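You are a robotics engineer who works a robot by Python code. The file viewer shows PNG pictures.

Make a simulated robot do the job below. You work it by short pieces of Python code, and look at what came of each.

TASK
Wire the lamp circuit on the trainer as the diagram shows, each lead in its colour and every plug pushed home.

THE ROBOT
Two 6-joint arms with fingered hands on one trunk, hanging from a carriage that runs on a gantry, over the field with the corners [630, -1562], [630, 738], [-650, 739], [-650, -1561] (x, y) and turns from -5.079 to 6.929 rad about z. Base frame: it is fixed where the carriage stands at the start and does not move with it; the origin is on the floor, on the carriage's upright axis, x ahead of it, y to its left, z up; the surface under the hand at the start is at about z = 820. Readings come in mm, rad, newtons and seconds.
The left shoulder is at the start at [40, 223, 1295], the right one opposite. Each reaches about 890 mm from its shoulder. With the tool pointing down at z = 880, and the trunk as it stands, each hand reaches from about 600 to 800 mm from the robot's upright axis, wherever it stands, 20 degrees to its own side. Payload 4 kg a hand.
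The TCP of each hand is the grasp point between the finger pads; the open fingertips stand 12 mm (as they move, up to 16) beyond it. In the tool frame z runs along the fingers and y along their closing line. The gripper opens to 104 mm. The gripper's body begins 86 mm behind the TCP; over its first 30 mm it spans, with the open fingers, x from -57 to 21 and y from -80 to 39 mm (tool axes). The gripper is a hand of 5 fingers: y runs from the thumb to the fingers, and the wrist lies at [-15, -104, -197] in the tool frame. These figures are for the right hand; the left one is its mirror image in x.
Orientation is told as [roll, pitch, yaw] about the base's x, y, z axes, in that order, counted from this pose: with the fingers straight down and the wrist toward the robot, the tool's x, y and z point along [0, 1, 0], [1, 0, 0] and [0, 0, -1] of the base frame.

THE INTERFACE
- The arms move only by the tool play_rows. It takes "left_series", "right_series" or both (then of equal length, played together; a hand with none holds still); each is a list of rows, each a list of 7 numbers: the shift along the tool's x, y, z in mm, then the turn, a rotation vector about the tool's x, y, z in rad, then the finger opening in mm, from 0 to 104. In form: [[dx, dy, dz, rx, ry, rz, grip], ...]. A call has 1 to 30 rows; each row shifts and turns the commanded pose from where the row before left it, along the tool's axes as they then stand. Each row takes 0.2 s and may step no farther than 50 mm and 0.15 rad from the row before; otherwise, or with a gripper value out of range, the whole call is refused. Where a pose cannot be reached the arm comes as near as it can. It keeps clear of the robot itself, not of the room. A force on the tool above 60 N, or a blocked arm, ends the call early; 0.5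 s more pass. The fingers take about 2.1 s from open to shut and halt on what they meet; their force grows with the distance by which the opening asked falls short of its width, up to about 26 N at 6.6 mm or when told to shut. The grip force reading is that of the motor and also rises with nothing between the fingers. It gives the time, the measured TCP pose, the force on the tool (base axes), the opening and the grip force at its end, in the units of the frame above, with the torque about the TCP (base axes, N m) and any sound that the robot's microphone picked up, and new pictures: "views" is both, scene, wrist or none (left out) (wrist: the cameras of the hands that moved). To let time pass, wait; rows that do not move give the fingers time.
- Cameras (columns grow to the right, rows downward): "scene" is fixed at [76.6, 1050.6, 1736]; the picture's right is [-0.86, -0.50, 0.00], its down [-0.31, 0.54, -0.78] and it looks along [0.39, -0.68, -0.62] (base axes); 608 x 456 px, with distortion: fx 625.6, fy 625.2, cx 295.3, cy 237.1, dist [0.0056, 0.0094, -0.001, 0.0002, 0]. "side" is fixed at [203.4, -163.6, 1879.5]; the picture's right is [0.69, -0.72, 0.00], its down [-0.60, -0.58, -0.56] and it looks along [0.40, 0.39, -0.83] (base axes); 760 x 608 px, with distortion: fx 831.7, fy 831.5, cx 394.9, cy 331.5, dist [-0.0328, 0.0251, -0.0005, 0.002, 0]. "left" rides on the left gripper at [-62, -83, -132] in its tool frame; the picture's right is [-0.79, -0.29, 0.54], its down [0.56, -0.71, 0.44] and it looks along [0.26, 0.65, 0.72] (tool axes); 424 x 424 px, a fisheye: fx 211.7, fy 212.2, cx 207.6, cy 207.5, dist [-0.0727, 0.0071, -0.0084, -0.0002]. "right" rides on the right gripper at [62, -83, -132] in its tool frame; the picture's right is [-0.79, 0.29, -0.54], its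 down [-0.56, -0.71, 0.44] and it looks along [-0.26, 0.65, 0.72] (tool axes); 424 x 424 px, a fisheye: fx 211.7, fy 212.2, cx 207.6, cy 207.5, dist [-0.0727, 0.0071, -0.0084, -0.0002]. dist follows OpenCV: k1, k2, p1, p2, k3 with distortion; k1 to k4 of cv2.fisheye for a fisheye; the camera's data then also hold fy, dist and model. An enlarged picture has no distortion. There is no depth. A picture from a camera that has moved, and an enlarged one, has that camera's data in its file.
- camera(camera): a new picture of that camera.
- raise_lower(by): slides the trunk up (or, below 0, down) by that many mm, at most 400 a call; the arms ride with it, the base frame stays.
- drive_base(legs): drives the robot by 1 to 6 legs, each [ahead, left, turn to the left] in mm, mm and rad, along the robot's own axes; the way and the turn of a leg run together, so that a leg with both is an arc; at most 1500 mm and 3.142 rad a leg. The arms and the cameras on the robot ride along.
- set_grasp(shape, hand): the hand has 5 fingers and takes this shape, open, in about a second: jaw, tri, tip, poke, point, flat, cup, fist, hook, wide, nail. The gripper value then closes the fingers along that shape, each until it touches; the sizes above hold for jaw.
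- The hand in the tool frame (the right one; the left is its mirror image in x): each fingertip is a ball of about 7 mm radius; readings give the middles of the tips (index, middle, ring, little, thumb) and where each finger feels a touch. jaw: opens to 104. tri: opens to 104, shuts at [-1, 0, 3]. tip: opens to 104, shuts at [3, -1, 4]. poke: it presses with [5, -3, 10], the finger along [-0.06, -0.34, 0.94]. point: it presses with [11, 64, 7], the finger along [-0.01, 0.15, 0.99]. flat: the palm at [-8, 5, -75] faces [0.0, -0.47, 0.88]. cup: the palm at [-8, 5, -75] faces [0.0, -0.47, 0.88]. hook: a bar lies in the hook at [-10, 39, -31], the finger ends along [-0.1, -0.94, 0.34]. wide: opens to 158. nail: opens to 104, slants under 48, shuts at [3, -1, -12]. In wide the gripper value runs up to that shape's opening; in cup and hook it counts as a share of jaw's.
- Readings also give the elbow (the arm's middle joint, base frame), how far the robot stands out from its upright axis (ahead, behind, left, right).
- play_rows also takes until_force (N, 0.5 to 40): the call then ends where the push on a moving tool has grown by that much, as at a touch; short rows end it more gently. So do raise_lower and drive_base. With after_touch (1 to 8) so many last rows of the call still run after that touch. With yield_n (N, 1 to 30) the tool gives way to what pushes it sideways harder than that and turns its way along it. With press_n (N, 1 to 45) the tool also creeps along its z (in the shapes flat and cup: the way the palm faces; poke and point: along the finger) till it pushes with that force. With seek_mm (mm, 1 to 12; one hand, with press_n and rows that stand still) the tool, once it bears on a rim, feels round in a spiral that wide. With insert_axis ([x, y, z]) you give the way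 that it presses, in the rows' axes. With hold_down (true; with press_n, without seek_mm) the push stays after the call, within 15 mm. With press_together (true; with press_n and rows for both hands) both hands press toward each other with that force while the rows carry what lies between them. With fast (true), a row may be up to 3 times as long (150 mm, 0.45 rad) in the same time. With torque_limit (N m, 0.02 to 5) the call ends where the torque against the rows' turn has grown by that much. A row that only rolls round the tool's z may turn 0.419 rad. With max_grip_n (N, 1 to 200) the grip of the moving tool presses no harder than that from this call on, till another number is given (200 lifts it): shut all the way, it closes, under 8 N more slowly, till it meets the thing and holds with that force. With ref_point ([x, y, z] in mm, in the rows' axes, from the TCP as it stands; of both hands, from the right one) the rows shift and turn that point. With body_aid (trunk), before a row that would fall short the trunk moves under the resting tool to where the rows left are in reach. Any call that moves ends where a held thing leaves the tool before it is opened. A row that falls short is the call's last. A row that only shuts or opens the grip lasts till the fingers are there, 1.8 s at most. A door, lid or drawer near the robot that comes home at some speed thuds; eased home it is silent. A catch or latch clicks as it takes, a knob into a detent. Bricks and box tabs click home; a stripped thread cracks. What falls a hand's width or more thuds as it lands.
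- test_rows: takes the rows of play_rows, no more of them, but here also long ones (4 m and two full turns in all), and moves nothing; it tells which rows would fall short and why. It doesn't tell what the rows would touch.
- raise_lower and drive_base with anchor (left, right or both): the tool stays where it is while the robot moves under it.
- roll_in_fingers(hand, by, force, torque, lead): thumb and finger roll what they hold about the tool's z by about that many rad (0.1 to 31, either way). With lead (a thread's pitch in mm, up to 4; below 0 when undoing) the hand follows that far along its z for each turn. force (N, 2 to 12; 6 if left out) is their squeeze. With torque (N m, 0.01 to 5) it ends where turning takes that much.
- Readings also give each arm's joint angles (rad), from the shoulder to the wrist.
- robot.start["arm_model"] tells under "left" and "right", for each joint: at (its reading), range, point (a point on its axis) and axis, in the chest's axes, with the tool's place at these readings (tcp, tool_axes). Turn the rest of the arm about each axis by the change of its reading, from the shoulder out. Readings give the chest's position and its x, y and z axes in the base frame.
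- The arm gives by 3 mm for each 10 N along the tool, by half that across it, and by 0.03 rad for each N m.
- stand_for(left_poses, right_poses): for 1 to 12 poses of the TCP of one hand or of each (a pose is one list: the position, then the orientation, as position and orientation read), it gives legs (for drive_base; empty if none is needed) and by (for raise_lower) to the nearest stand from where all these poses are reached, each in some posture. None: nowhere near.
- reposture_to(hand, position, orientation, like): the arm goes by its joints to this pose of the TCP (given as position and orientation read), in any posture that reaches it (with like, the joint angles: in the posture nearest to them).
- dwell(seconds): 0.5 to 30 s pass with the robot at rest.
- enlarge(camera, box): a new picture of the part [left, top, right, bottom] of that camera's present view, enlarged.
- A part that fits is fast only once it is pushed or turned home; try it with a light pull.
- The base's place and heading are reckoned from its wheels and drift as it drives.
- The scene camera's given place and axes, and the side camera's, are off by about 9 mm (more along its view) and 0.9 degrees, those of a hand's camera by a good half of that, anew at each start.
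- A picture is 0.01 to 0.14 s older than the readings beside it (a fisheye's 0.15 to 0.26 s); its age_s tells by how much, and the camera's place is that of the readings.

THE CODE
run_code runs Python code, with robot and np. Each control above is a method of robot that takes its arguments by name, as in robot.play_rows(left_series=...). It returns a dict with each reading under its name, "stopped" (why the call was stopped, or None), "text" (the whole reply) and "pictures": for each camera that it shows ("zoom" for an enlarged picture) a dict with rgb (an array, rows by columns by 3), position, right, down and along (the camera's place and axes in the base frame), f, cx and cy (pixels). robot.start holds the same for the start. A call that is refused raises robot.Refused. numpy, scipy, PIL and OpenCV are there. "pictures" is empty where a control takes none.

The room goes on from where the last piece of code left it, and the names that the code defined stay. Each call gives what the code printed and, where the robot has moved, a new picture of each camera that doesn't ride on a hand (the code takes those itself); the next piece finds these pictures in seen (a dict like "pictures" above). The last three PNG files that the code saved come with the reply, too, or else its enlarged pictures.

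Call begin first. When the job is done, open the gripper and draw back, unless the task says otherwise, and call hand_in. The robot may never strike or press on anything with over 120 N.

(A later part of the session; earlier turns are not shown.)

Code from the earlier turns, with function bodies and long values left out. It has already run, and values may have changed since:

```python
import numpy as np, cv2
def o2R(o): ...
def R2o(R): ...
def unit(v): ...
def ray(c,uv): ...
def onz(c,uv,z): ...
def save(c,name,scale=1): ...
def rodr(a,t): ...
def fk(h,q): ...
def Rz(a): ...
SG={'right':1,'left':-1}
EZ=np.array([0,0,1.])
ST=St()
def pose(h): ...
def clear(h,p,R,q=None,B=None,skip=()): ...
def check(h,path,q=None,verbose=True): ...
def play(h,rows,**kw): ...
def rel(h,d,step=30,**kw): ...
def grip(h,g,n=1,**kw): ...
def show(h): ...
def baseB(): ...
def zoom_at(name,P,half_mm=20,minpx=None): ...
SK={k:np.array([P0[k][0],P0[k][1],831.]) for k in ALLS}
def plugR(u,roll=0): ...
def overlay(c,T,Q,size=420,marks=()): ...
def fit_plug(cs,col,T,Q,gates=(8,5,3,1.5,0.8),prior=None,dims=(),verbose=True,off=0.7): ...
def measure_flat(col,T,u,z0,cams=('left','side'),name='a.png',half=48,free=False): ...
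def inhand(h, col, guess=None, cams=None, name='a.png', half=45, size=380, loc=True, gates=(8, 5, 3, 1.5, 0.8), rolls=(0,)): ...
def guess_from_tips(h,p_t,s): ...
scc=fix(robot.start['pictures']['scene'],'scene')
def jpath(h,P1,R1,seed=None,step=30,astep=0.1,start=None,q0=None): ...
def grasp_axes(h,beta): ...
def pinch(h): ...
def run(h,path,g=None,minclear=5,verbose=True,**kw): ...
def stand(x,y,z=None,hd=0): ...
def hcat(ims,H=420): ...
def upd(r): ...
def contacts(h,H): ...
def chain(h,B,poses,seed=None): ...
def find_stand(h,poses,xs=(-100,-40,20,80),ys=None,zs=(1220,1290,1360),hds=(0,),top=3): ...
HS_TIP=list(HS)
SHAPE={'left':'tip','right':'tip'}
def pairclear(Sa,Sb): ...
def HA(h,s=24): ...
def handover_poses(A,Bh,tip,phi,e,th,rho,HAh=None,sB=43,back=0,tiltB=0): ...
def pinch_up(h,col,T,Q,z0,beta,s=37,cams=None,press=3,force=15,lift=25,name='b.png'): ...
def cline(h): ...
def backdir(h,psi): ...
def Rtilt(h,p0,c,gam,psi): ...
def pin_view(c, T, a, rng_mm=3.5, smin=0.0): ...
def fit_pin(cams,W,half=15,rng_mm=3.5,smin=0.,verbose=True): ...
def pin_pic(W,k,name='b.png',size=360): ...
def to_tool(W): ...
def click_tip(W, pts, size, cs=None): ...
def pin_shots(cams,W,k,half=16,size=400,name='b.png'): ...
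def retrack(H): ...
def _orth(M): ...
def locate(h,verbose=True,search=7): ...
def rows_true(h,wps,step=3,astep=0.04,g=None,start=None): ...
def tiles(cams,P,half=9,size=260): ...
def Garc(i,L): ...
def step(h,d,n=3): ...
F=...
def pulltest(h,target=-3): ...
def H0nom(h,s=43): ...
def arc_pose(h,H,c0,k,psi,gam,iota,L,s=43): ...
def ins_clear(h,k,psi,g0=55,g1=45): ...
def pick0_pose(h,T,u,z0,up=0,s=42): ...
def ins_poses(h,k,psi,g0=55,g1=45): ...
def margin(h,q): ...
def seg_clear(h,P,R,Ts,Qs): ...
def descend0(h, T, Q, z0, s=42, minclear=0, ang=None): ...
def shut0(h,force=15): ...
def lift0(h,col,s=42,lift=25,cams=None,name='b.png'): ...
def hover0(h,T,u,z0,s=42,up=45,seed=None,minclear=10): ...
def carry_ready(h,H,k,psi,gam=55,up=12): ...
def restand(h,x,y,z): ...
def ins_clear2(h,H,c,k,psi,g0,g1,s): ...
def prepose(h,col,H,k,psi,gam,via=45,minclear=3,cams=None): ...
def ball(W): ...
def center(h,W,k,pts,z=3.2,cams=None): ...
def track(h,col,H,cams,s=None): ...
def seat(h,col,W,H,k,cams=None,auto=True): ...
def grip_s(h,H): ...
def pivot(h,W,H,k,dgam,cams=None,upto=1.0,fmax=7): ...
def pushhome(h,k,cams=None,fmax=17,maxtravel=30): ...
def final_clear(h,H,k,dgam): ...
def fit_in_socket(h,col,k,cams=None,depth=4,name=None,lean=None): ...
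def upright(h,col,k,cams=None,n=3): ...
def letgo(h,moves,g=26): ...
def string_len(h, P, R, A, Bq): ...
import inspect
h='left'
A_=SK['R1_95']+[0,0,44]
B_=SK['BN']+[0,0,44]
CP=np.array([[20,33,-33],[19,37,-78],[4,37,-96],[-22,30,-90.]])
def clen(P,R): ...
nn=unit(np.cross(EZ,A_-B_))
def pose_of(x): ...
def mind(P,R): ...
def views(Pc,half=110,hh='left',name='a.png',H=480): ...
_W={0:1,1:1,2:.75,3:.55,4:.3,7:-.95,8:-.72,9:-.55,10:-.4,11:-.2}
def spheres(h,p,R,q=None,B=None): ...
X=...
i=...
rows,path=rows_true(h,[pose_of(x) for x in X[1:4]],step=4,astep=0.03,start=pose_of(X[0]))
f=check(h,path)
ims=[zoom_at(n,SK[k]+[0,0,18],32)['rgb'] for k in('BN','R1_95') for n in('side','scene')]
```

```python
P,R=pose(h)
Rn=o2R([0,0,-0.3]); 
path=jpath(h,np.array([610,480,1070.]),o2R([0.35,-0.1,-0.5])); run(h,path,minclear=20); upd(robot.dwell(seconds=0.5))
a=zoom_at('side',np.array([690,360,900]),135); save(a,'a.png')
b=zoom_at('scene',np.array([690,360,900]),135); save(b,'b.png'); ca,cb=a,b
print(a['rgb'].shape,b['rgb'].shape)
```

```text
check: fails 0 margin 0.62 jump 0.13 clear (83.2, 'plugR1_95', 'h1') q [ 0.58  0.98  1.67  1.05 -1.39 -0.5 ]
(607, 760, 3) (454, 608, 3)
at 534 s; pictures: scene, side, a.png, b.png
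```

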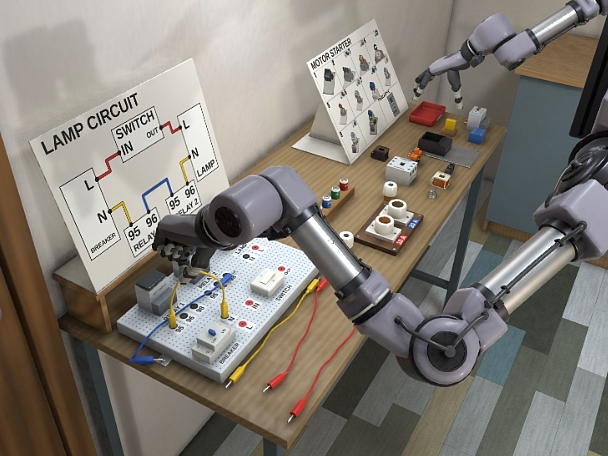

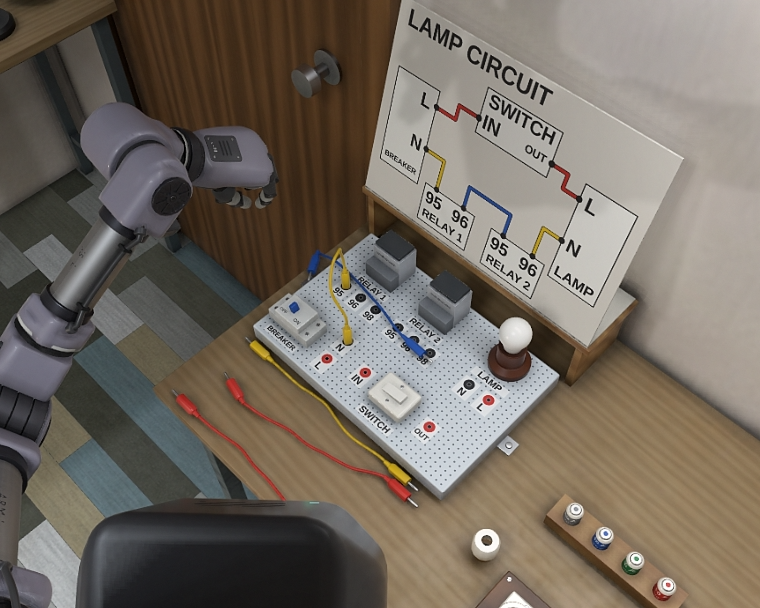

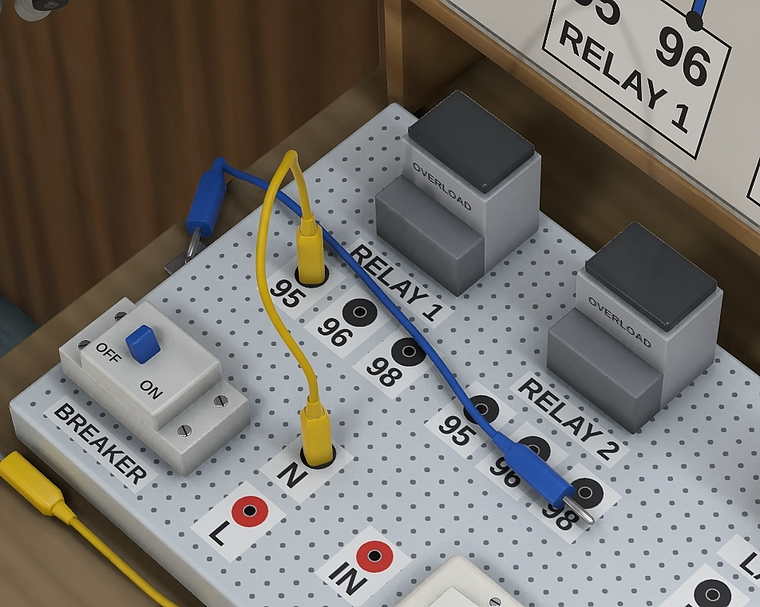

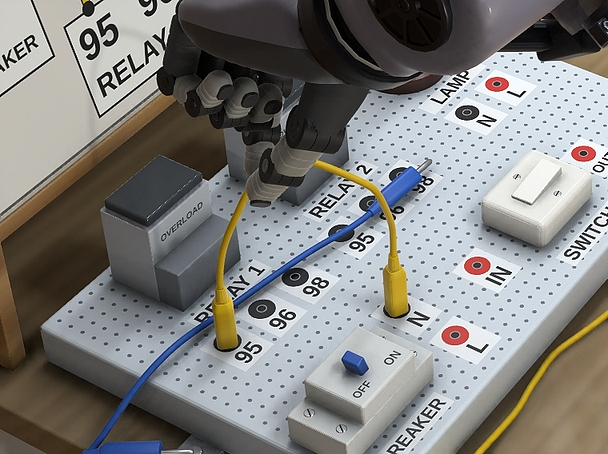

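```python
def arch_pts(c,uvs,A,B,tau):
    e=unit(B-A); n=rodr(e,np.radians(tau))@unit(np.cross(EZ,e)); out=[]
    for uv in uvs:
        d=ray(c,uv); o=np.array(c['position']); out.append(o+d*((A-o)@n)/(d@n))
    return np.array(out)
def dens(X,n=10): return np.vstack([X[i]+(X[i+1]-X[i])*np.linspace(0,1,n,endpoint=False)[:,None] for i in range(len(X)-1)]+[X[-1:]])
sp_=[(314,400),(305,365),(275,322),(261,280),(265,215),(280,170),(291,152),(300,180),(307,215)]
sc_=[(392,252),(388,215),(372,188),(340,168),(318,162),(248,195),(230,230),(220,275)]
res=[]
for tau in range(-30,31,3):
    X1=dens(arch_pts(ca,sp_,B_,A_,tau)); X2=arch_pts(cb,sc_,B_,A_,tau); res.append((np.mean([np.linalg.norm(X1-x,axis=1).min() for x in X2]),tau))
print(sorted(res)[:3]); tau=min(res)[1]; ARCH={'y2':dens(arch_pts(cb,sc_,B_,A_,tau),5)}; print(np.round(arch_pts(cb,sc_,B_,A_,tau)))
def soft(h,P,R):
    S=spheres(h,P,R); C=np.array([s[0] for s in S]); r=np.array([s[1] for s in S]); out=[]
    for n,X in ARCH.items():
        d=np.linalg.norm(C[:,None]-X[None],axis=2).min(1)-r-2; out.append((round(float(d.min()),1),n,S[d.argmin()][2]))
    return min(out)
T=onz(ca,(594,521),856); Tb=onz(ca,(497,437),856); print(T,Tb,np.linalg.norm(T-Tb))
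T,Q=measure_flat('blue',T,unit(T-Tb),850,cams=('side','scene')); print(T,Q[:,0],np.degrees(np.arctan2(Q[1,0],Q[0,0]))); Tba,Qba=T,Q
ST.grip[h]=26
for up in (0,45): P,R=pick0_pose(h,T,Q[:,0]*[1,1,0],850,up); print(np.round(P),R2o(R),clear(h,P,R)[:4],soft(h,P,R))
ST.grip[h]=13
for k in ('R1_98','R1_96','R2_95'):
  for psi in (-10,0,10,20,30): print(k,psi,ins_clear(h,k,psi),[soft(h,*x)[0] for x in ins_poses(h,k,psi)])
ST.grip[h]=4
```

```text
[(np.float64(7.432566947824661), -9), (np.float64(9.30316238495272), -6), (np.float64(11.271795925262815), -12)]
[[636. 348. 897.]
 [633. 353. 931.]
 [636. 362. 957.]
 [645. 377. 979.]
 [652. 387. 987.]
 [681. 414. 970.]
 [692. 420. 943.]
 [702. 422. 906.]]
[693.526 231.807 856.   ] [695.809 292.995 856.   ] 61.23012303321039
fit tip [690.7 230.9 856.2] axis [-0.082 -0.997 -0.002] n [149, 70] rms [0.81, 0.4] off [-0.1  0.  -0.  -0.2] 
[690.731 230.935 856.153] [-0.082 -0.997 -0.002] -94.70916093101778
[696. 276. 863.] [ 0.008 -0.012  0.203] [(3.0, 'board', 'h0'), (4.5, 'relay2s', 'h3'), (19.6, 'relay2', 'h3'), (24.3, 'switch', 'h8')] (43.8, 'y2', 'h25')
[696. 276. 908.] [ 0.008 -0.012  0.203] [(25.5, 'relay2', 'h3'), (29.6, 'relay2s', 'h1'), (46.7, 'switch', 'h7'), (48.0, 'board', 'h0')] (51.4, 'y2', 'h20')
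R1_98 -10 ['-4 switch/h28', '9 BN/h10', '12 BN/h10'] [4.9, 15.4, 21.5]
R1_98 0 ['-4 switch/h28', '12 switch/h28', '14 switch/h28'] [6.2, 20.3, 31.0]
R1_98 10 ['7 switch/h28', '15 relay1s/h1', '13 relay1s/h1'] [8.2, 26.6, 39.1]
R1_98 20 ['14 relay1s/h2', '15 relay1s/h1', '9 relay2/h6'] [4.7, 32.5, 42.8]
R1_98 30 ['14 relay1/h4', '14 relay1/h3', '8 relay1s/h1'] [7.2, 35.0, 46.0]
R1_96 -10 ['-4 R1_95/h7', '7 R1_95/h7', '2 BN/h11'] [-0.4, 8.8, 7.4]
R1_96 0 ['-4 switch/h28', '9 R1_95/h0', '8 relay1s/h2'] [0.7, 12.4, 17.9]
R1_96 10 ['-4 R1_95/h0', '7 R1_95/h0', '6 relay1s/h2'] [-3.5, 11.2, 20.6]
R1_96 20 ['-5 R1_95/h0', '5 R1_95/h0', '5 relay1s/h2'] [-6.9, 10.5, 20.6]
R1_96 30 ['-5 R1_95/h0', '4 R1_95/h0', '1 relay1/h5'] [-6.7, 10.3, 20.8]
R2_95 -10 ['-2 switch/h28', '15 relay2s/h1', '10 relay2s/h1'] [33.4, 43.1, 55.5]
R2_95 0 ['7 switch/h28', '16 relay2/h3', '8 relay2s/h2'] [35.6, 44.7, 59.2]
R2_95 10 ['13 relay2/h5', '12 relay2/h4', '6 relay2s/h2'] [33.0, 47.2, 62.8]
R2_95 20 ['9 relay2/h5', '9 relay2/h4', '4 relay2/h5'] [31.3, 46.1, 65.7]
R2_95 30 ['5 relay2/h6', '7 relay2/h4', '0 relay2/h5'] [26.3, 45.7, 67.9]
at 534 s; pictures: a.png
```

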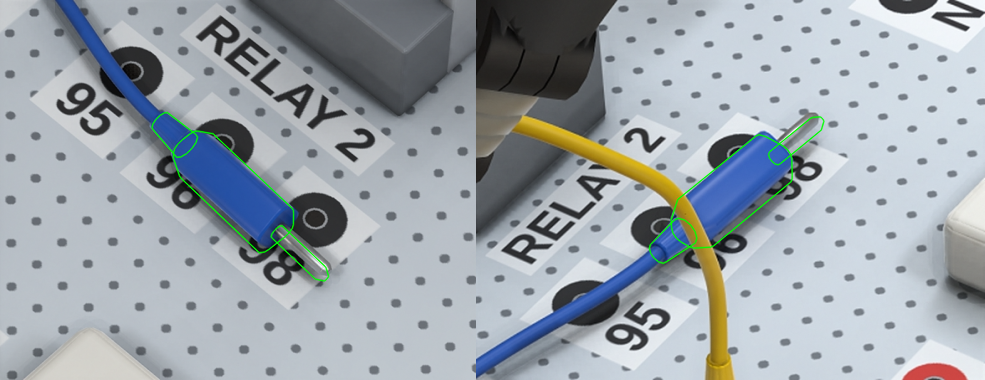

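```python
Pp,Rp_=pick0_pose(h,Tba,Qba[:,0]*[1,1,0],850,0)
Hn=H0nom(h)
insP=ins_poses(h,'R1_98',14)+ins_poses(h,'R1_96',10)[2:]
print([np.round(R2o(x[1]),2) for x in insP])
r1=find_stand(h,[(Pp,Rp_),(Pp+[0,0,80],Rp_)],xs=(0,40,80,120,160),ys=[-200,-140,-80,-20,40,100],zs=(1220,1290,1360,1430))
r2=find_stand(h,insP,xs=(0,40,80,120,160,200),ys=[-300,-240,-180,-120,-60,0],zs=(1150,1220,1290,1360))
r3=find_stand(h,[(Pp+[20,0,150],Rp_),(np.array([722,440,1180.]),Rp_),(np.array([715,190,1170.]),Rp_),(np.array([715,330,1040.]),Rp_)],xs=(0,40,80,120,160),ys=[-200,-140,-80,-20,40,100],zs=(1360,1430,1500,1570))
print(baseB()); print(robot.start['text'][:3000])
```

```text
[array([ 0.97, -0.31,  0.37]), array([ 0.97, -0.31,  0.37]), array([ 0.79, -0.28,  0.42]), array([ 0.79, -0.28,  0.35])]
now 0.29 [(0.66, (160, -200, 0, 1290)), (0.62, (120, -200, 0, 1290)), (0.61, (160, -200, 0, 1360))]
now 0.17 [(0.77, (200, -300, 0, 1150)), (0.72, (200, -300, 0, 1220)), (0.7, (160, -300, 0, 1150))]
now 0.10 [(0.47, (160, -200, 0, 1500)), (0.45, (160, -200, 0, 1570)), (0.44, (120, -200, 0, 1500))]
(38.5, -78.2, np.float64(-0.003199989077400442), 1222.6)
time: 0.0
left_position: [592.6, 423.8, 1216.7]
left_orientation: [0.0, 0.001, -0.001]
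left_contact_force: [-0.1, 0.5, -0.2]
left_ft_torque: [0.01, 0.0, 0.01]
left_grip_width: 103.8
left_finger_force: 0.1
left_shape: jaw
left_fingertips: [[-11.1, 57.8, 2.8], [9.4, 59.2, 4.4], [30.5, 59.5, 0.6], [55.0, 55.1, -17.6], [-0.7, -59.3, 1.9]]
left_joint angles: [0.995, 0.461, 0.0, 1.66, 0.478, -2.0, 0.044]
left_elbow: [315.7, 377.6, 1153.7]
right_position: [486.1, -386.0, 1087.4]
right_orientation: [0.0, 0.0, 0.0]
right_contact_force: [-0.5, 0.4, -0.4]
right_ft_torque: [0.02, 0.02, 0.0]
right_grip_width: 103.7
right_finger_force: 0.1
right_shape: jaw
right_fingertips: [[10.5, 58.1, 2.6], [-10.2, 59.5, 4.6], [-31.0, 58.4, -0.2], [-54.7, 55.1, -17.8], [-0.1, -58.1, 2.2]]
right_joint angles: [-0.393, 1.984, 0.0, 2.248, 0.885, -0.644, 1.269]
right_elbow: [121.8, -539.2, 1410.6]
trunk travel left (down, up): [-628.0, 172.0]
robot x, y, heading: [0.3, 0.7, -0.001]
stands out: [668.0, 94.0, 487.0, 619.0]
chest position: [-0.5, 0.3, 1295.4]
chest axes: [[1.0, 0.0, 0.0], [0.0, 1.0, 0.0], [0.0, 0.0, 1.0]]
at 534 s; pictures: none, as the robot has not moved
```

```python
for z in (1200,1240,1290,1460):
    B=(120,-230,0,z)
    print(z,'pick %.2f'%chain(h,B,[(Pp,Rp_),(Pp+[0,0,80],Rp_)])[0],'ins %.2f'%chain(h,B,insP)[0],'high %.2f'%chain(h,B,[(Pp+[20,0,150],Rp_),(np.array([722,440,1180.]),Rp_),(np.array([715,190,1170.]),Rp_),(np.array([715,330,1040.]),Rp_)])[0], np.round(chain(h,B,insP)[1][1],2))
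print([np.round(onz(scc,uv,820)) for uv in ((347,163),(402,117),(293,148))])
print(pose('right')[0],R2o(pose('right')[1]),ST.r['right_joint angles'],ST.r['right_elbow'],ST.r['stands out'])
print(robot.test_rows(right_series=[[0,-110,-50,0,0,0,104]])['text'])
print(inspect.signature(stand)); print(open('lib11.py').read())
```

```text
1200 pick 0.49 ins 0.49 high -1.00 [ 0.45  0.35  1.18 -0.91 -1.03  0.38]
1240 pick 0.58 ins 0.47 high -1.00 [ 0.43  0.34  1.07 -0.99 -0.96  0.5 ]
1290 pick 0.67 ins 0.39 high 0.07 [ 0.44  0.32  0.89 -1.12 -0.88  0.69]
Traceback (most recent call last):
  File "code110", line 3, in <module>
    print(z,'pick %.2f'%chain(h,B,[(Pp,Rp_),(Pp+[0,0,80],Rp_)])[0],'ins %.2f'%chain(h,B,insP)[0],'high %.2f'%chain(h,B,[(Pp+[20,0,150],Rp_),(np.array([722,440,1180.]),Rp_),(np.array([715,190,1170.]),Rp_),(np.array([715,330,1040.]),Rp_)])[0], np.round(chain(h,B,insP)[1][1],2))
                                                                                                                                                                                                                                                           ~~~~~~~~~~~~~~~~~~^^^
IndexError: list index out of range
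at 534 s; pictures: none, as the robot has not moved
```

```python
print('high %.2f'%chain(h,(120,-230,0,1460),[(Pp+[20,0,150],Rp_),(np.array([722,440,1180.]),Rp_),(np.array([715,190,1170.]),Rp_),(np.array([715,330,1040.]),Rp_)])[0])
print([np.round(onz(scc,uv,820)) for uv in ((347,163),(402,117),(293,148))])
print(pose('right')[0],R2o(pose('right')[1]),ST.r['right_joint angles'],ST.r['right_elbow'],ST.r['stands out'])
print(robot.test_rows(right_series=[[0,-110,-50,0,0,0,104]])['text'])
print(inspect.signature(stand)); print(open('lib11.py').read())
```

```text
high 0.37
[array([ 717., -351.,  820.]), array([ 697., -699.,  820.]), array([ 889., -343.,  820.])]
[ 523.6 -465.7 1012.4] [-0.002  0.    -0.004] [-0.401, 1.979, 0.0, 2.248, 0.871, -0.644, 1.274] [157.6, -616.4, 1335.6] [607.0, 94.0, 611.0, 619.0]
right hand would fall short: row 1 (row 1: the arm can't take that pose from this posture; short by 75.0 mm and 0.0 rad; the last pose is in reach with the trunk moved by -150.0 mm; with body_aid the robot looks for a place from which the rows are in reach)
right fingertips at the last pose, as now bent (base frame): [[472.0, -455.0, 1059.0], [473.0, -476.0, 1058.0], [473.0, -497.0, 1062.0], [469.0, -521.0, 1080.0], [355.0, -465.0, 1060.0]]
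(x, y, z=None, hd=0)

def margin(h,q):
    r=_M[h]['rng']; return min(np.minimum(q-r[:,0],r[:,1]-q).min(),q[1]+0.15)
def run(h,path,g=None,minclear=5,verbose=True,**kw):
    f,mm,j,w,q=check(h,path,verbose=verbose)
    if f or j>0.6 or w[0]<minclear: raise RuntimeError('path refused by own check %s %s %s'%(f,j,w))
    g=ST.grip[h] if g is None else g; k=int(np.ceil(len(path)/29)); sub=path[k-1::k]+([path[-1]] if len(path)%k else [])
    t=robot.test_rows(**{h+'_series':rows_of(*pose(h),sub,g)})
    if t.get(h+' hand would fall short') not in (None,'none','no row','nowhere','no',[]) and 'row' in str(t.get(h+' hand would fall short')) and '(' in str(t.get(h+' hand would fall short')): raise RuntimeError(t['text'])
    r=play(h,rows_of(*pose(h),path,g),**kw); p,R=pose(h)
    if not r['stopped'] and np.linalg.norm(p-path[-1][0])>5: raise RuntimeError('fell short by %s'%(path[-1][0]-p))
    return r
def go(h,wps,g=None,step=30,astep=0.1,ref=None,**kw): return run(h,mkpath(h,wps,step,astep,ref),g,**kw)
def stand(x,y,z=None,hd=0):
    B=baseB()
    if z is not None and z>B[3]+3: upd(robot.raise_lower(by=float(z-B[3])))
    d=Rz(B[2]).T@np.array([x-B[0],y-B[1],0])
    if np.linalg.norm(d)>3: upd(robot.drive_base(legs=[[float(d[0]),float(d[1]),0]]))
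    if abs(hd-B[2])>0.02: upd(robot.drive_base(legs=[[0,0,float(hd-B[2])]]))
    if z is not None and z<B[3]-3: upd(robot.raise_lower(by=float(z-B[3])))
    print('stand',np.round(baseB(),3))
at 534 s; pictures: scene, side
```

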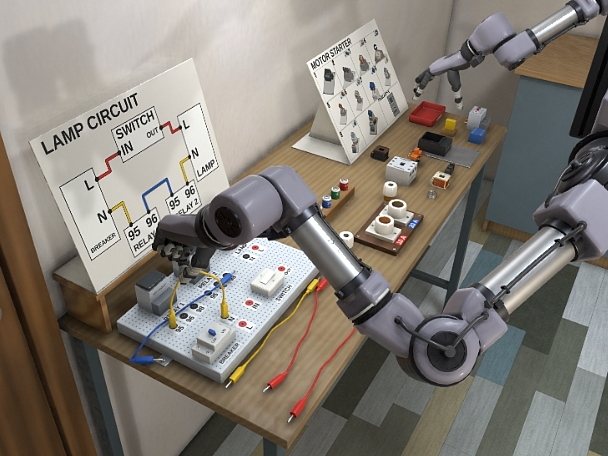

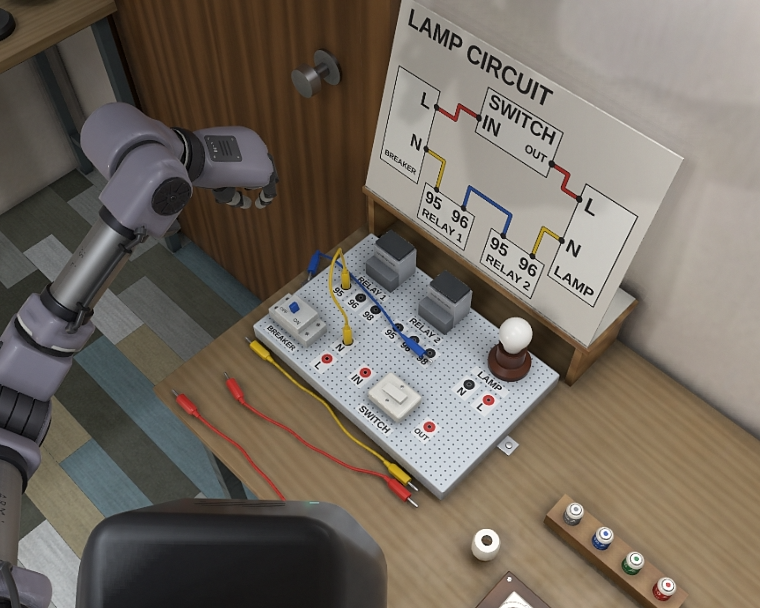

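```python
stand(120,-230,1290)
u=unit(Qba[:,0]*[1,1,0])
hover0(h,Tba,u,850,42)
T,Q=measure_flat('blue',Tba,u,850,cams=('left','scene'),free=True); print(T,np.round(Q,2))
c=zoom_at('left',T-33*Q[:,0],45); save(c,'b.png',2)
```

```text
stand [ 120.7   -229.3     -0.003 1287.9  ]
check: fails 0 margin 0.64 jump 0.10 clear (25.5, 'relay2', 'h3') q [ 0.35  0.58  1.52  0.45 -1.23  0.17]
locate n 5 cost 2.5 cam err [2.  0.  0.4] tcp err [-0.6  1.   0.9]
fit tip [693.1 230.5 852.7] axis [-0.01  -0.99  -0.139] n [111, 65] rms [0.32, 0.49] off [-0.2  0.1  0.  -0. ] 
[693.106 230.495 852.729] [[-0.01  0.98 -0.18]
 [-0.99 -0.03 -0.13]
 [-0.14  0.18  0.97]]
at 541 s; pictures: scene, side, a.png, b.png
```

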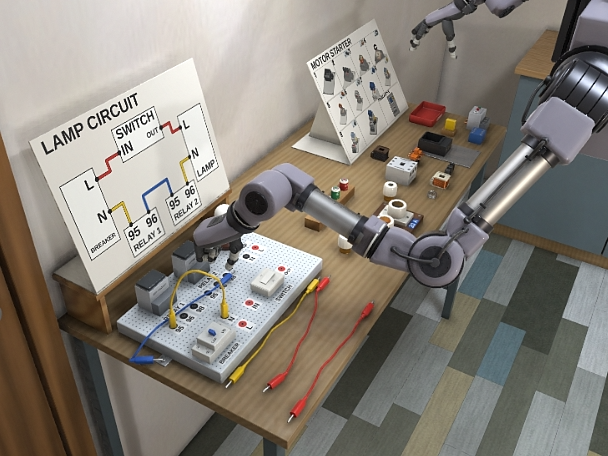

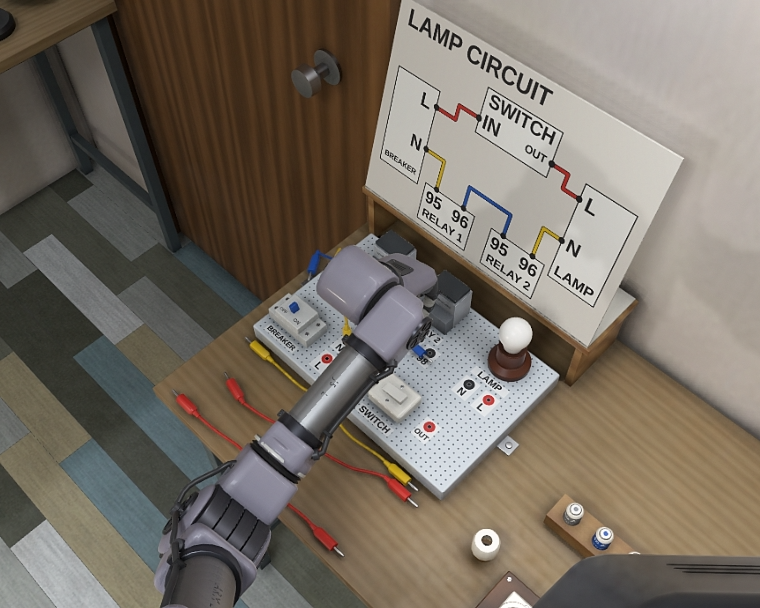

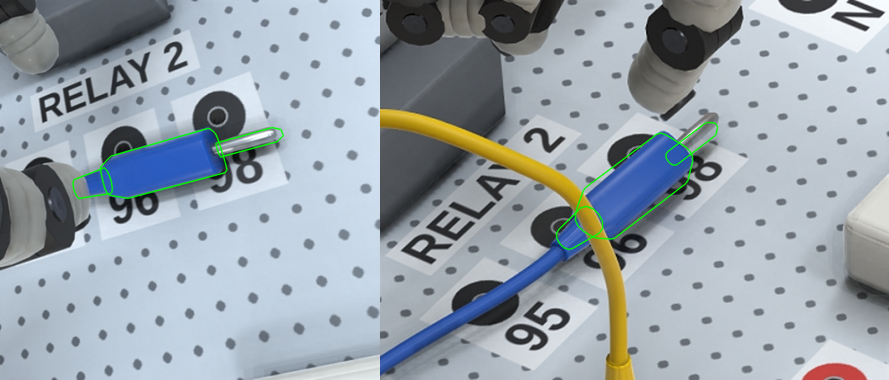

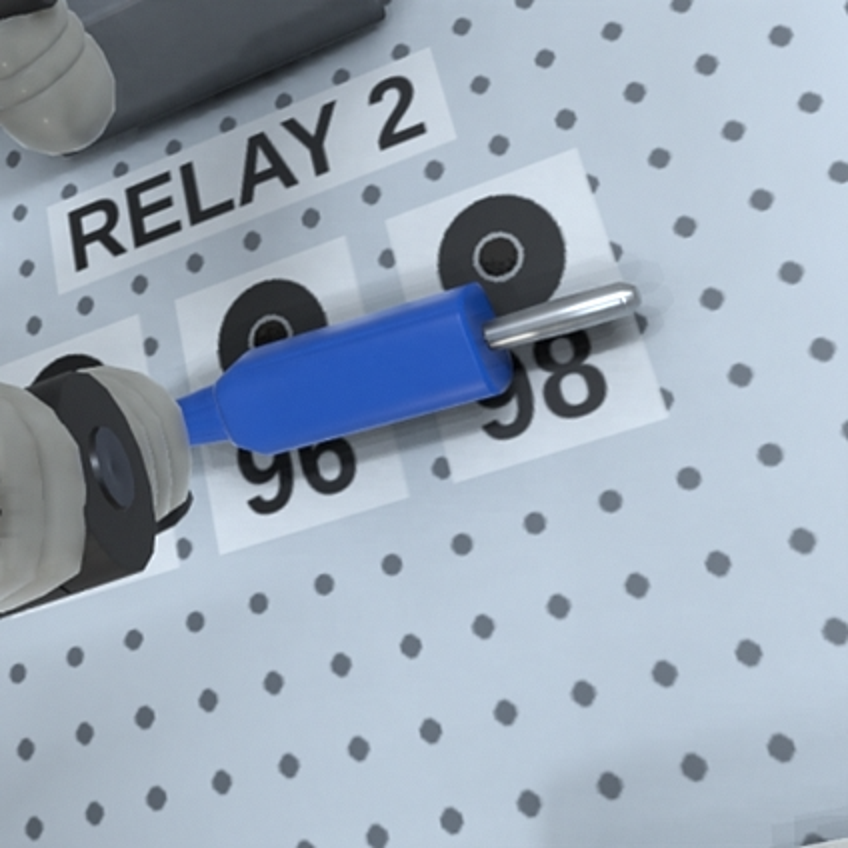

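```python
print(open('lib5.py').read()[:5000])
cs=[zoom_at(n,Tba-33*Qba[:,0],48) for n in ('left','scene')]
res=[]
for ro in (-40,-25,-10,10,25,40):
    Q0=rodr(unit([-0.02,-1,0]),np.radians(ro))@plugR([-0.02,-1,0]); 
    T,Q=fit_plug(cs,'blue',np.array([694,231,857.]),Q0,prior=lambda T,Q:[Q[2,0]*5],off=[0.4,0.25],verbose=False)
    print(ro,np.round(T,1),np.round(Q[:,0],3),'roll %.0f'%np.degrees(np.arctan2(Q[2,1],Q[2,2])),'score %.0f'%fit_plug.score); res.append((fit_plug.score,T,Q))
_,T,Q=max(res,key=lambda r:r[0]); save(np.hstack([overlay(c,T,Q,500) for c in cs]),'a.png')
```

```text
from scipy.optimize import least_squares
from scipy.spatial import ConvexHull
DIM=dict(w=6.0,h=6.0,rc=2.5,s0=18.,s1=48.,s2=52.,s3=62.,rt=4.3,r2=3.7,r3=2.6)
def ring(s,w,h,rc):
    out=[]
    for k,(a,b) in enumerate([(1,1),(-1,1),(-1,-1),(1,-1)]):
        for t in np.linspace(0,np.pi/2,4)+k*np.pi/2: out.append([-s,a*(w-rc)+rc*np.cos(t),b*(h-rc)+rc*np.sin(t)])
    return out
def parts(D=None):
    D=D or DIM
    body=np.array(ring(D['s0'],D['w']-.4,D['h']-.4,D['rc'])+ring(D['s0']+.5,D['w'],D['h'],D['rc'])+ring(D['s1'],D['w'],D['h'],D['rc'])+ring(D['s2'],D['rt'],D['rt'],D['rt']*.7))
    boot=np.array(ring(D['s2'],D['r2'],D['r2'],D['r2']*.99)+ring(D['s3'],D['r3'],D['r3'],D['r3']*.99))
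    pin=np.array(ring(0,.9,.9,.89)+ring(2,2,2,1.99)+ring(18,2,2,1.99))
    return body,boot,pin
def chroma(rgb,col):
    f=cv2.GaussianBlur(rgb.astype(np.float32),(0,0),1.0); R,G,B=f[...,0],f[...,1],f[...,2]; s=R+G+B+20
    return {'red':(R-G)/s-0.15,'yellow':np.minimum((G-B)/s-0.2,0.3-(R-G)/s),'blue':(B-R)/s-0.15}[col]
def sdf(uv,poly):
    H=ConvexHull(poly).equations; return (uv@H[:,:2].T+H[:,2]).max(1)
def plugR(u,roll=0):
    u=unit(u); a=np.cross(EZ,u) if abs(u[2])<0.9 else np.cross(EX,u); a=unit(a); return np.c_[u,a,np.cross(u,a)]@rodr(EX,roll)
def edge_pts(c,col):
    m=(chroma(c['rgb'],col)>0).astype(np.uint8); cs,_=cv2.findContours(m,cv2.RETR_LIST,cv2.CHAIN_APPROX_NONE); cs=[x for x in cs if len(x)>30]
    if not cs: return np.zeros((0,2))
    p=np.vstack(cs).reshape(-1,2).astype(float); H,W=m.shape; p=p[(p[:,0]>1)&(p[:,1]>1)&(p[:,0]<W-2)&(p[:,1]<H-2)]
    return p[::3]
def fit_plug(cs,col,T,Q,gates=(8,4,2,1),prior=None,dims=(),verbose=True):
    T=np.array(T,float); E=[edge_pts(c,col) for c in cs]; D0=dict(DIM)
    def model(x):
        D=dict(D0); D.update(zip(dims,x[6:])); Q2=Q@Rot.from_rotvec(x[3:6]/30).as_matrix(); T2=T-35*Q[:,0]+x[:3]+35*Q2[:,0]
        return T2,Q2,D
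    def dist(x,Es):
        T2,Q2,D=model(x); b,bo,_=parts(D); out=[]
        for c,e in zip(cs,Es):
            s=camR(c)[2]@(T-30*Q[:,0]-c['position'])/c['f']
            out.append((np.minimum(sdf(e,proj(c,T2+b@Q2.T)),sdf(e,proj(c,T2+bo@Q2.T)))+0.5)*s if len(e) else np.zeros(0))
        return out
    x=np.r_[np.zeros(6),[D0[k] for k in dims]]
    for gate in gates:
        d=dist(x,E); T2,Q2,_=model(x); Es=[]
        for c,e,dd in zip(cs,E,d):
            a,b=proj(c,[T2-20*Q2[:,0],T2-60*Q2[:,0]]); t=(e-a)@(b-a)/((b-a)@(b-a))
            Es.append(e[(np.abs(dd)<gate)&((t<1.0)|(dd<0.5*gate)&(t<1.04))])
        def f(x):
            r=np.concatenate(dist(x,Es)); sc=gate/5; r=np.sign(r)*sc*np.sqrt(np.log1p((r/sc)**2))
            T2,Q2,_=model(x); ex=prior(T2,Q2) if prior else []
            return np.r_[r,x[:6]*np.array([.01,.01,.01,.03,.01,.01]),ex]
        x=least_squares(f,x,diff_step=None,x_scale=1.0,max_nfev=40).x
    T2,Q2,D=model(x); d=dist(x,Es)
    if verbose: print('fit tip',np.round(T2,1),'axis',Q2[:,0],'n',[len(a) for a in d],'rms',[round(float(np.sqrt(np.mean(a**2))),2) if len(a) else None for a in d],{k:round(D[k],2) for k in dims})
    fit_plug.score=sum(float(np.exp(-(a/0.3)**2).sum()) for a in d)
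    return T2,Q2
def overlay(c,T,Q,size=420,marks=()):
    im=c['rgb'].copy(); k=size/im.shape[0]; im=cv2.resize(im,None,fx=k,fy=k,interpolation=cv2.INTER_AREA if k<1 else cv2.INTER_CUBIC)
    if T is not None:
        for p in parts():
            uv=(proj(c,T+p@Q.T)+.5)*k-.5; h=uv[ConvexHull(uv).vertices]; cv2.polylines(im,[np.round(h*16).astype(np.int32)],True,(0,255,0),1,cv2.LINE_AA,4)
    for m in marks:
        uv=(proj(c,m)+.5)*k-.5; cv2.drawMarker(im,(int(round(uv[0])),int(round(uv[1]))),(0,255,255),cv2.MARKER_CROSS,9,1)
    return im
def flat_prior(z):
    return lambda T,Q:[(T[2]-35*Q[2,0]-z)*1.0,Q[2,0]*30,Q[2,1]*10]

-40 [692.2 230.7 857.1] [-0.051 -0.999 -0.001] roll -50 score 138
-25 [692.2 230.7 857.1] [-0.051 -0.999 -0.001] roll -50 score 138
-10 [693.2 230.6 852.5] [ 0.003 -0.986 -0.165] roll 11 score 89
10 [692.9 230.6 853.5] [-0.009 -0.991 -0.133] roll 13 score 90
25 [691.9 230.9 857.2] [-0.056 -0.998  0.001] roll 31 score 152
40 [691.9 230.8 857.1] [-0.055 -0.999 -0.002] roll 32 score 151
at 541 s; pictures: a.png
```

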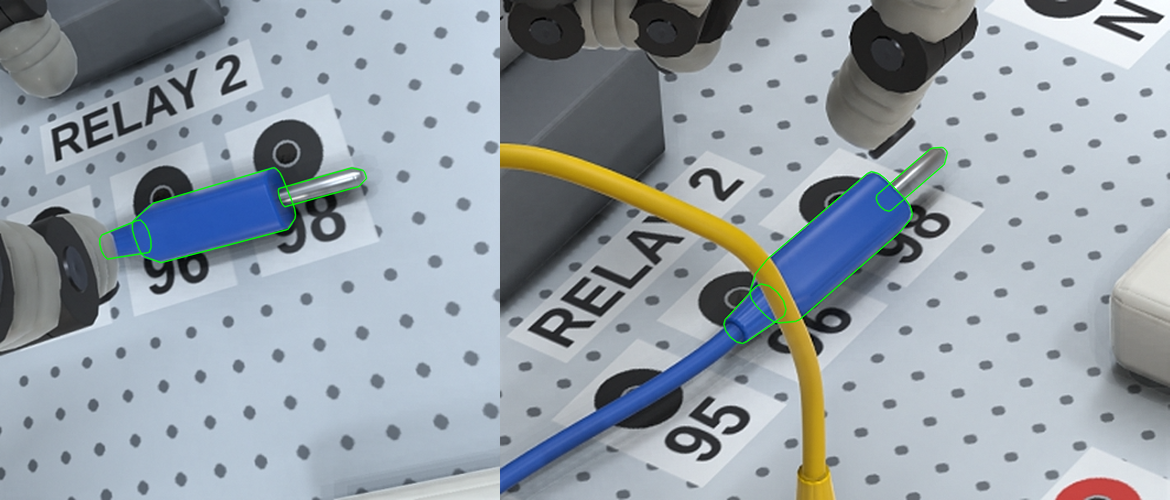

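```python
Tba,Qba=T,Q
descend0(h,T,Q,850,42); shut0(h,15); show(h)
g=guess_from_tips(h,grasp_axes(h,0.0)[0],42); g=(g[0]+[0,0,3.3],g[1])
W,H=inhand(h,'blue',g,name='b.png',cams=(h,'scene'),size=420,rolls=(0,0.5,-0.5)); contacts(h,H); print(W[0],np.round(W[1],2))
```

```text
check: fails 0 margin 0.68 jump 0.02 clear (3.3, 'board', 'h0') q [ 0.33  0.53  1.42  0.39 -1.13  0.17]
  down 0 tcp z 13.5 Fz 0.8 touch [[-10.3, 19.3, 12.6], None, None, None, None]
  shut: gf 15.0 w 9.5 [-6.5, 8.6, 3.5] [1.9, -13.3, 2.1]
left [694.1, 276.1, 862.3] [0.008, -0.005, 0.23] F [-0.92, -0.63, 3.31] w 9.5 gf 15.0 tips [-6.5, 8.6, 3.5] [1.9, -13.3, 2.1] [('left_touch', [[-3.4, 4.2, 3.5], None, None, None, [-0.6, -9.2, 4.7]])]
locate n 6 cost 0.5 cam err [0.2 0.7 0. ] tcp err [-0.1  0.5  0.5]
in tool: tip [-39.9 -20.8   5.3] axis [-0.906 -0.424 -0.004] grip at s=41.8 off axis 2.8 world tip [682.9 233.1 857.1] [-0.206 -0.978 -0.005]
plug frame:  index c[-42.7   7.7  10. ] t[-43.6   3.9   6.4] thumb c[-41.  -10.2  -5.1] t[-40.5  -5.   -3.7] gf 15.0
[682.889 233.061 857.053] [[-0.21  0.71  0.67]
 [-0.98 -0.15 -0.15]
 [-0.01 -0.69  0.73]]
at 545 s; pictures: scene, side, b.png
```

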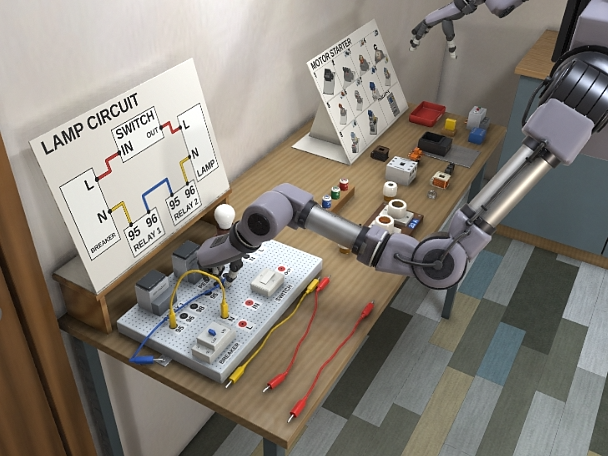

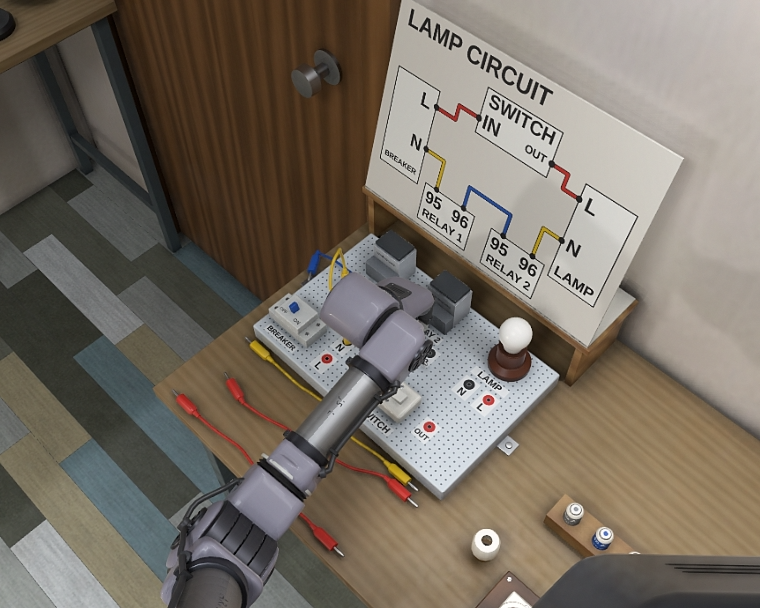

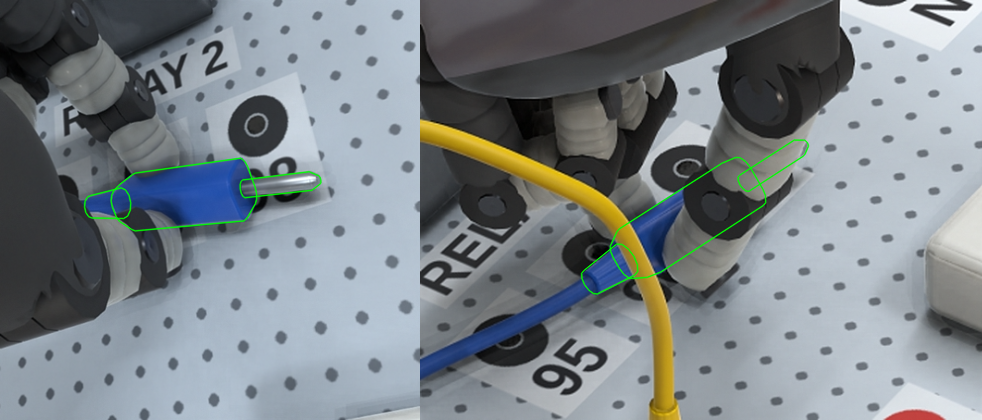

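```python
pt,Rt=ST.true; a=W[1][:,0]; G=W[0]-42*a
ax=unit(a*[1,1,0])
for sg in (1,-1):
    Rr=rodr(ax,np.radians(27)*sg); print(sg,np.round((Rr@Rt)[:,2],2))
Rr=rodr(ax,np.radians(27)); 
if (Rr@Rt)[0,2]<0: Rr=Rr.T
P1=G+[0,0,9]+Rr@(pt-G); R1=Rr@Rt; print(clear(h,P1,R1)[:3])
rows,path=rows_true(h,[(pt+[0,0,9],Rt),(P1,R1)],step=3,astep=0.05); f=check(h,path); assert f[0]==0
play(h,rows); upd(robot.dwell(seconds=0.5)); show(h)
for i in range(10):
    F=step(h,[0,0,-1.3],2)
    if F[2]>1.2: break
print(i,F)
ST.allow_loss=True; grip(h,26,3); ST.allow_loss=False
rel(h,[-8,0,35],step=8)
hover0(h,W[0],ax,850,42)
cs=[zoom_at(n,W[0]-33*ax,48) for n in ('left','scene')]
def flatfit(cs,col,T0,u,z0,rolls=(0,22,45,-22),name='a.png'):
    res=[]
    for ro in rolls:
        T,Q=fit_plug(cs,col,np.array([T0[0],T0[1],z0+6.3]),plugR([u[0],u[1],0],np.radians(ro)),prior=lambda T,Q:[Q[2,0]*8,(T[2]-35*Q[2,0]-z0-6.3)*0.4],off=[0.4]+[0.25]*(len(cs)-1),verbose=False); res.append((fit_plug.score,T,Q))
    s,T,Q=max(res,key=lambda r:r[0]); ro=(np.degrees(np.arctan2(Q[2,1],Q[2,2]))+45)%90-45
    print('flat tip',np.round(T,1),'dir %.1f'%np.degrees(np.arctan2(Q[1,0],Q[0,0])),'pitch %.1f roll %.0f'%(np.degrees(Q[2,0]),ro),'scores',[round(r[0]) for r in res])
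    if name: save(np.hstack([overlay(c,T,Q,420) for c in cs]),name)
    return T,Q
T,Q=flatfit(cs,'blue',W[0],ax,850)
```

```text
1 [ 0.45 -0.08 -0.89]
-1 [-0.44  0.1  -0.89]
[(8.5, 'board', 'h7'), (14.6, 'plugBN', 'h20'), (16.7, 'switch', 'h9')]
check: fails 0 margin 0.68 jump 0.07 clear (5.3, 'board', 'h0') q [ 0.03  0.64  1.55  0.49 -0.49  0.38]
STOPPED: stopped in row 7 (left hand): the held thing left the tool; the commanded pose is now the measured one
Traceback (most recent call last):
  File "code115", line 9, in <module>
    play(h,rows); upd(robot.dwell(seconds=0.5)); show(h)
    ~~~~^^^^^^^^
  File "code50", line 9, in upd
    if 'left the tool' in r['stopped'] and not getattr(ST,'allow_loss',False): raise Lost()
                                                                               ^^^^^^^^^^^^
Lost
at 547 s; pictures: scene, side
```

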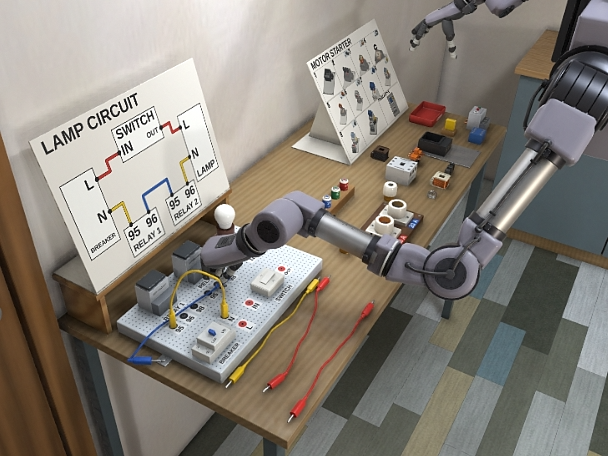

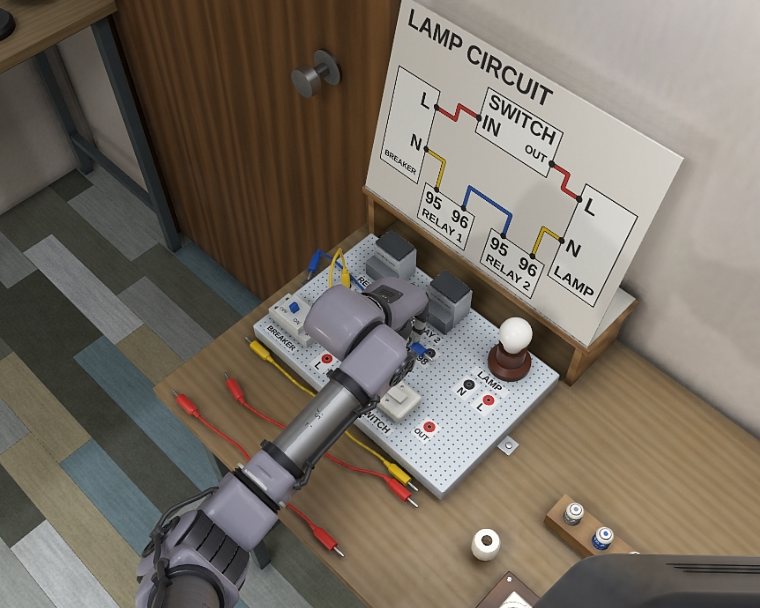

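```python
def flatfit(cs,col,T0,u,z0,rolls=(0,22,45,-22),name='a.png'):
    res=[]
    for ro in rolls:
        T,Q=fit_plug(cs,col,np.array([T0[0],T0[1],z0+6.3]),plugR([u[0],u[1],0],np.radians(ro)),prior=lambda T,Q:[Q[2,0]*8,(T[2]-35*Q[2,0]-z0-6.3)*0.4],off=[0.4]+[0.25]*(len(cs)-1),verbose=False); res.append((fit_plug.score,T,Q))
    s,T,Q=max(res,key=lambda r:r[0]); ro=(np.degrees(np.arctan2(Q[2,1],Q[2,2]))+45)%90-45
    print('flat tip',np.round(T,1),'dir %.1f'%np.degrees(np.arctan2(Q[1,0],Q[0,0])),'pitch %.1f roll %.0f'%(np.degrees(Q[2,0]),ro),'scores',[round(r[0]) for r in res])
    if name: save(np.hstack([overlay(c,T,Q,420) for c in cs]),name)
    return T,Q
show(h)
rel(h,[-3,0,30],step=8); grip(h,26,2)
hover0(h,Tba,Qba[:,0]*[1,1,0],850,42)
cs=[zoom_at(n,Tba-33*Qba[:,0],52) for n in ('left','scene')]
T,Q=flatfit(cs,'blue',Tba,Qba[:,0],850)
```

```text
left [692.7, 276.0, 870.2] [-0.039, -0.115, 0.231] F [0.5, -0.2, 2.1] w 2.5 gf 4.8 tips [-5.6, 6.2, 3.0] [1.3, -4.6, 2.2] []
STOPPED: stopped in row 3 (left hand): the held thing left the tool; the commanded pose is now the measured one
Traceback (most recent call last):
  File "code116", line 10, in <module>
    rel(h,[-3,0,30],step=8); grip(h,26,2)
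    ~~~^^^^^^^^^^^^^^^^^^^^
  File "code50", line 9, in upd
    if 'left the tool' in r['stopped'] and not getattr(ST,'allow_loss',False): raise Lost()
                                                                               ^^^^^^^^^^^^
Lost
at 548 s; pictures: scene, side
```

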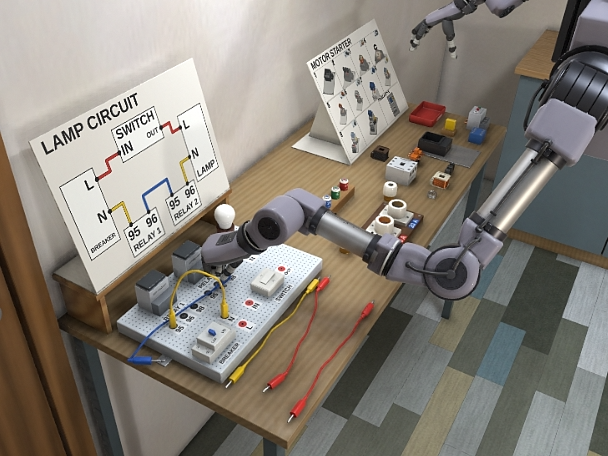

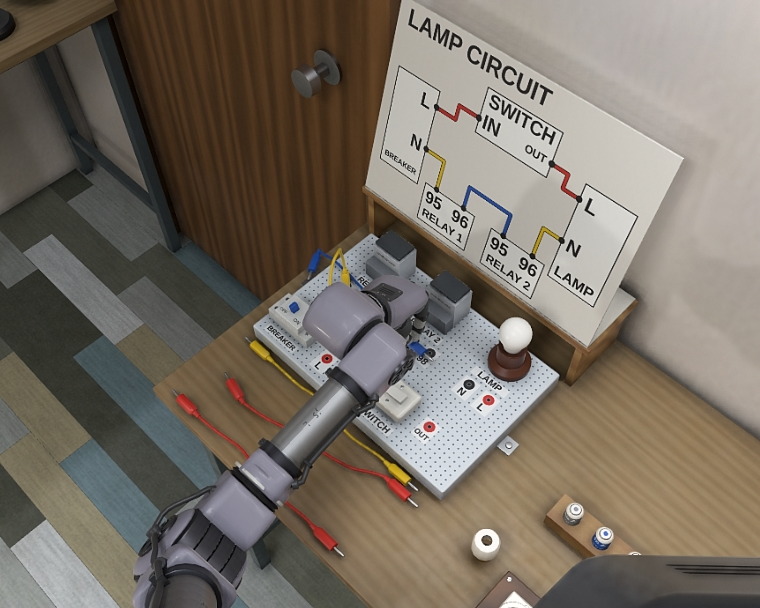

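```python
ST.allow_loss=True; grip(h,26,2); rel(h,[-3,0,20],step=8); ST.allow_loss=False
hover0(h,Tba,Qba[:,0]*[1,1,0],850,42)
cs=[zoom_at(n,Tba-33*Qba[:,0],52) for n in ('left','scene')]
T,Q=flatfit(cs,'blue',Tba,Qba[:,0],850)
```

```text
check: fails 0 margin 0.71 jump 0.15 clear (25.5, 'relay2', 'h3') q [ 0.35  0.57  1.52  0.42 -1.24  0.2 ]
locate n 5 cost 0.8 cam err [ 0.4 -0.2  0. ] tcp err [ 1.1 -0.3 -0.6]
flat tip [694.9 232.1 856.1] dir -91.4 pitch -0.2 roll -1 scores [140, 70, 113, 139]
at 552 s; pictures: scene, side, a.png
```

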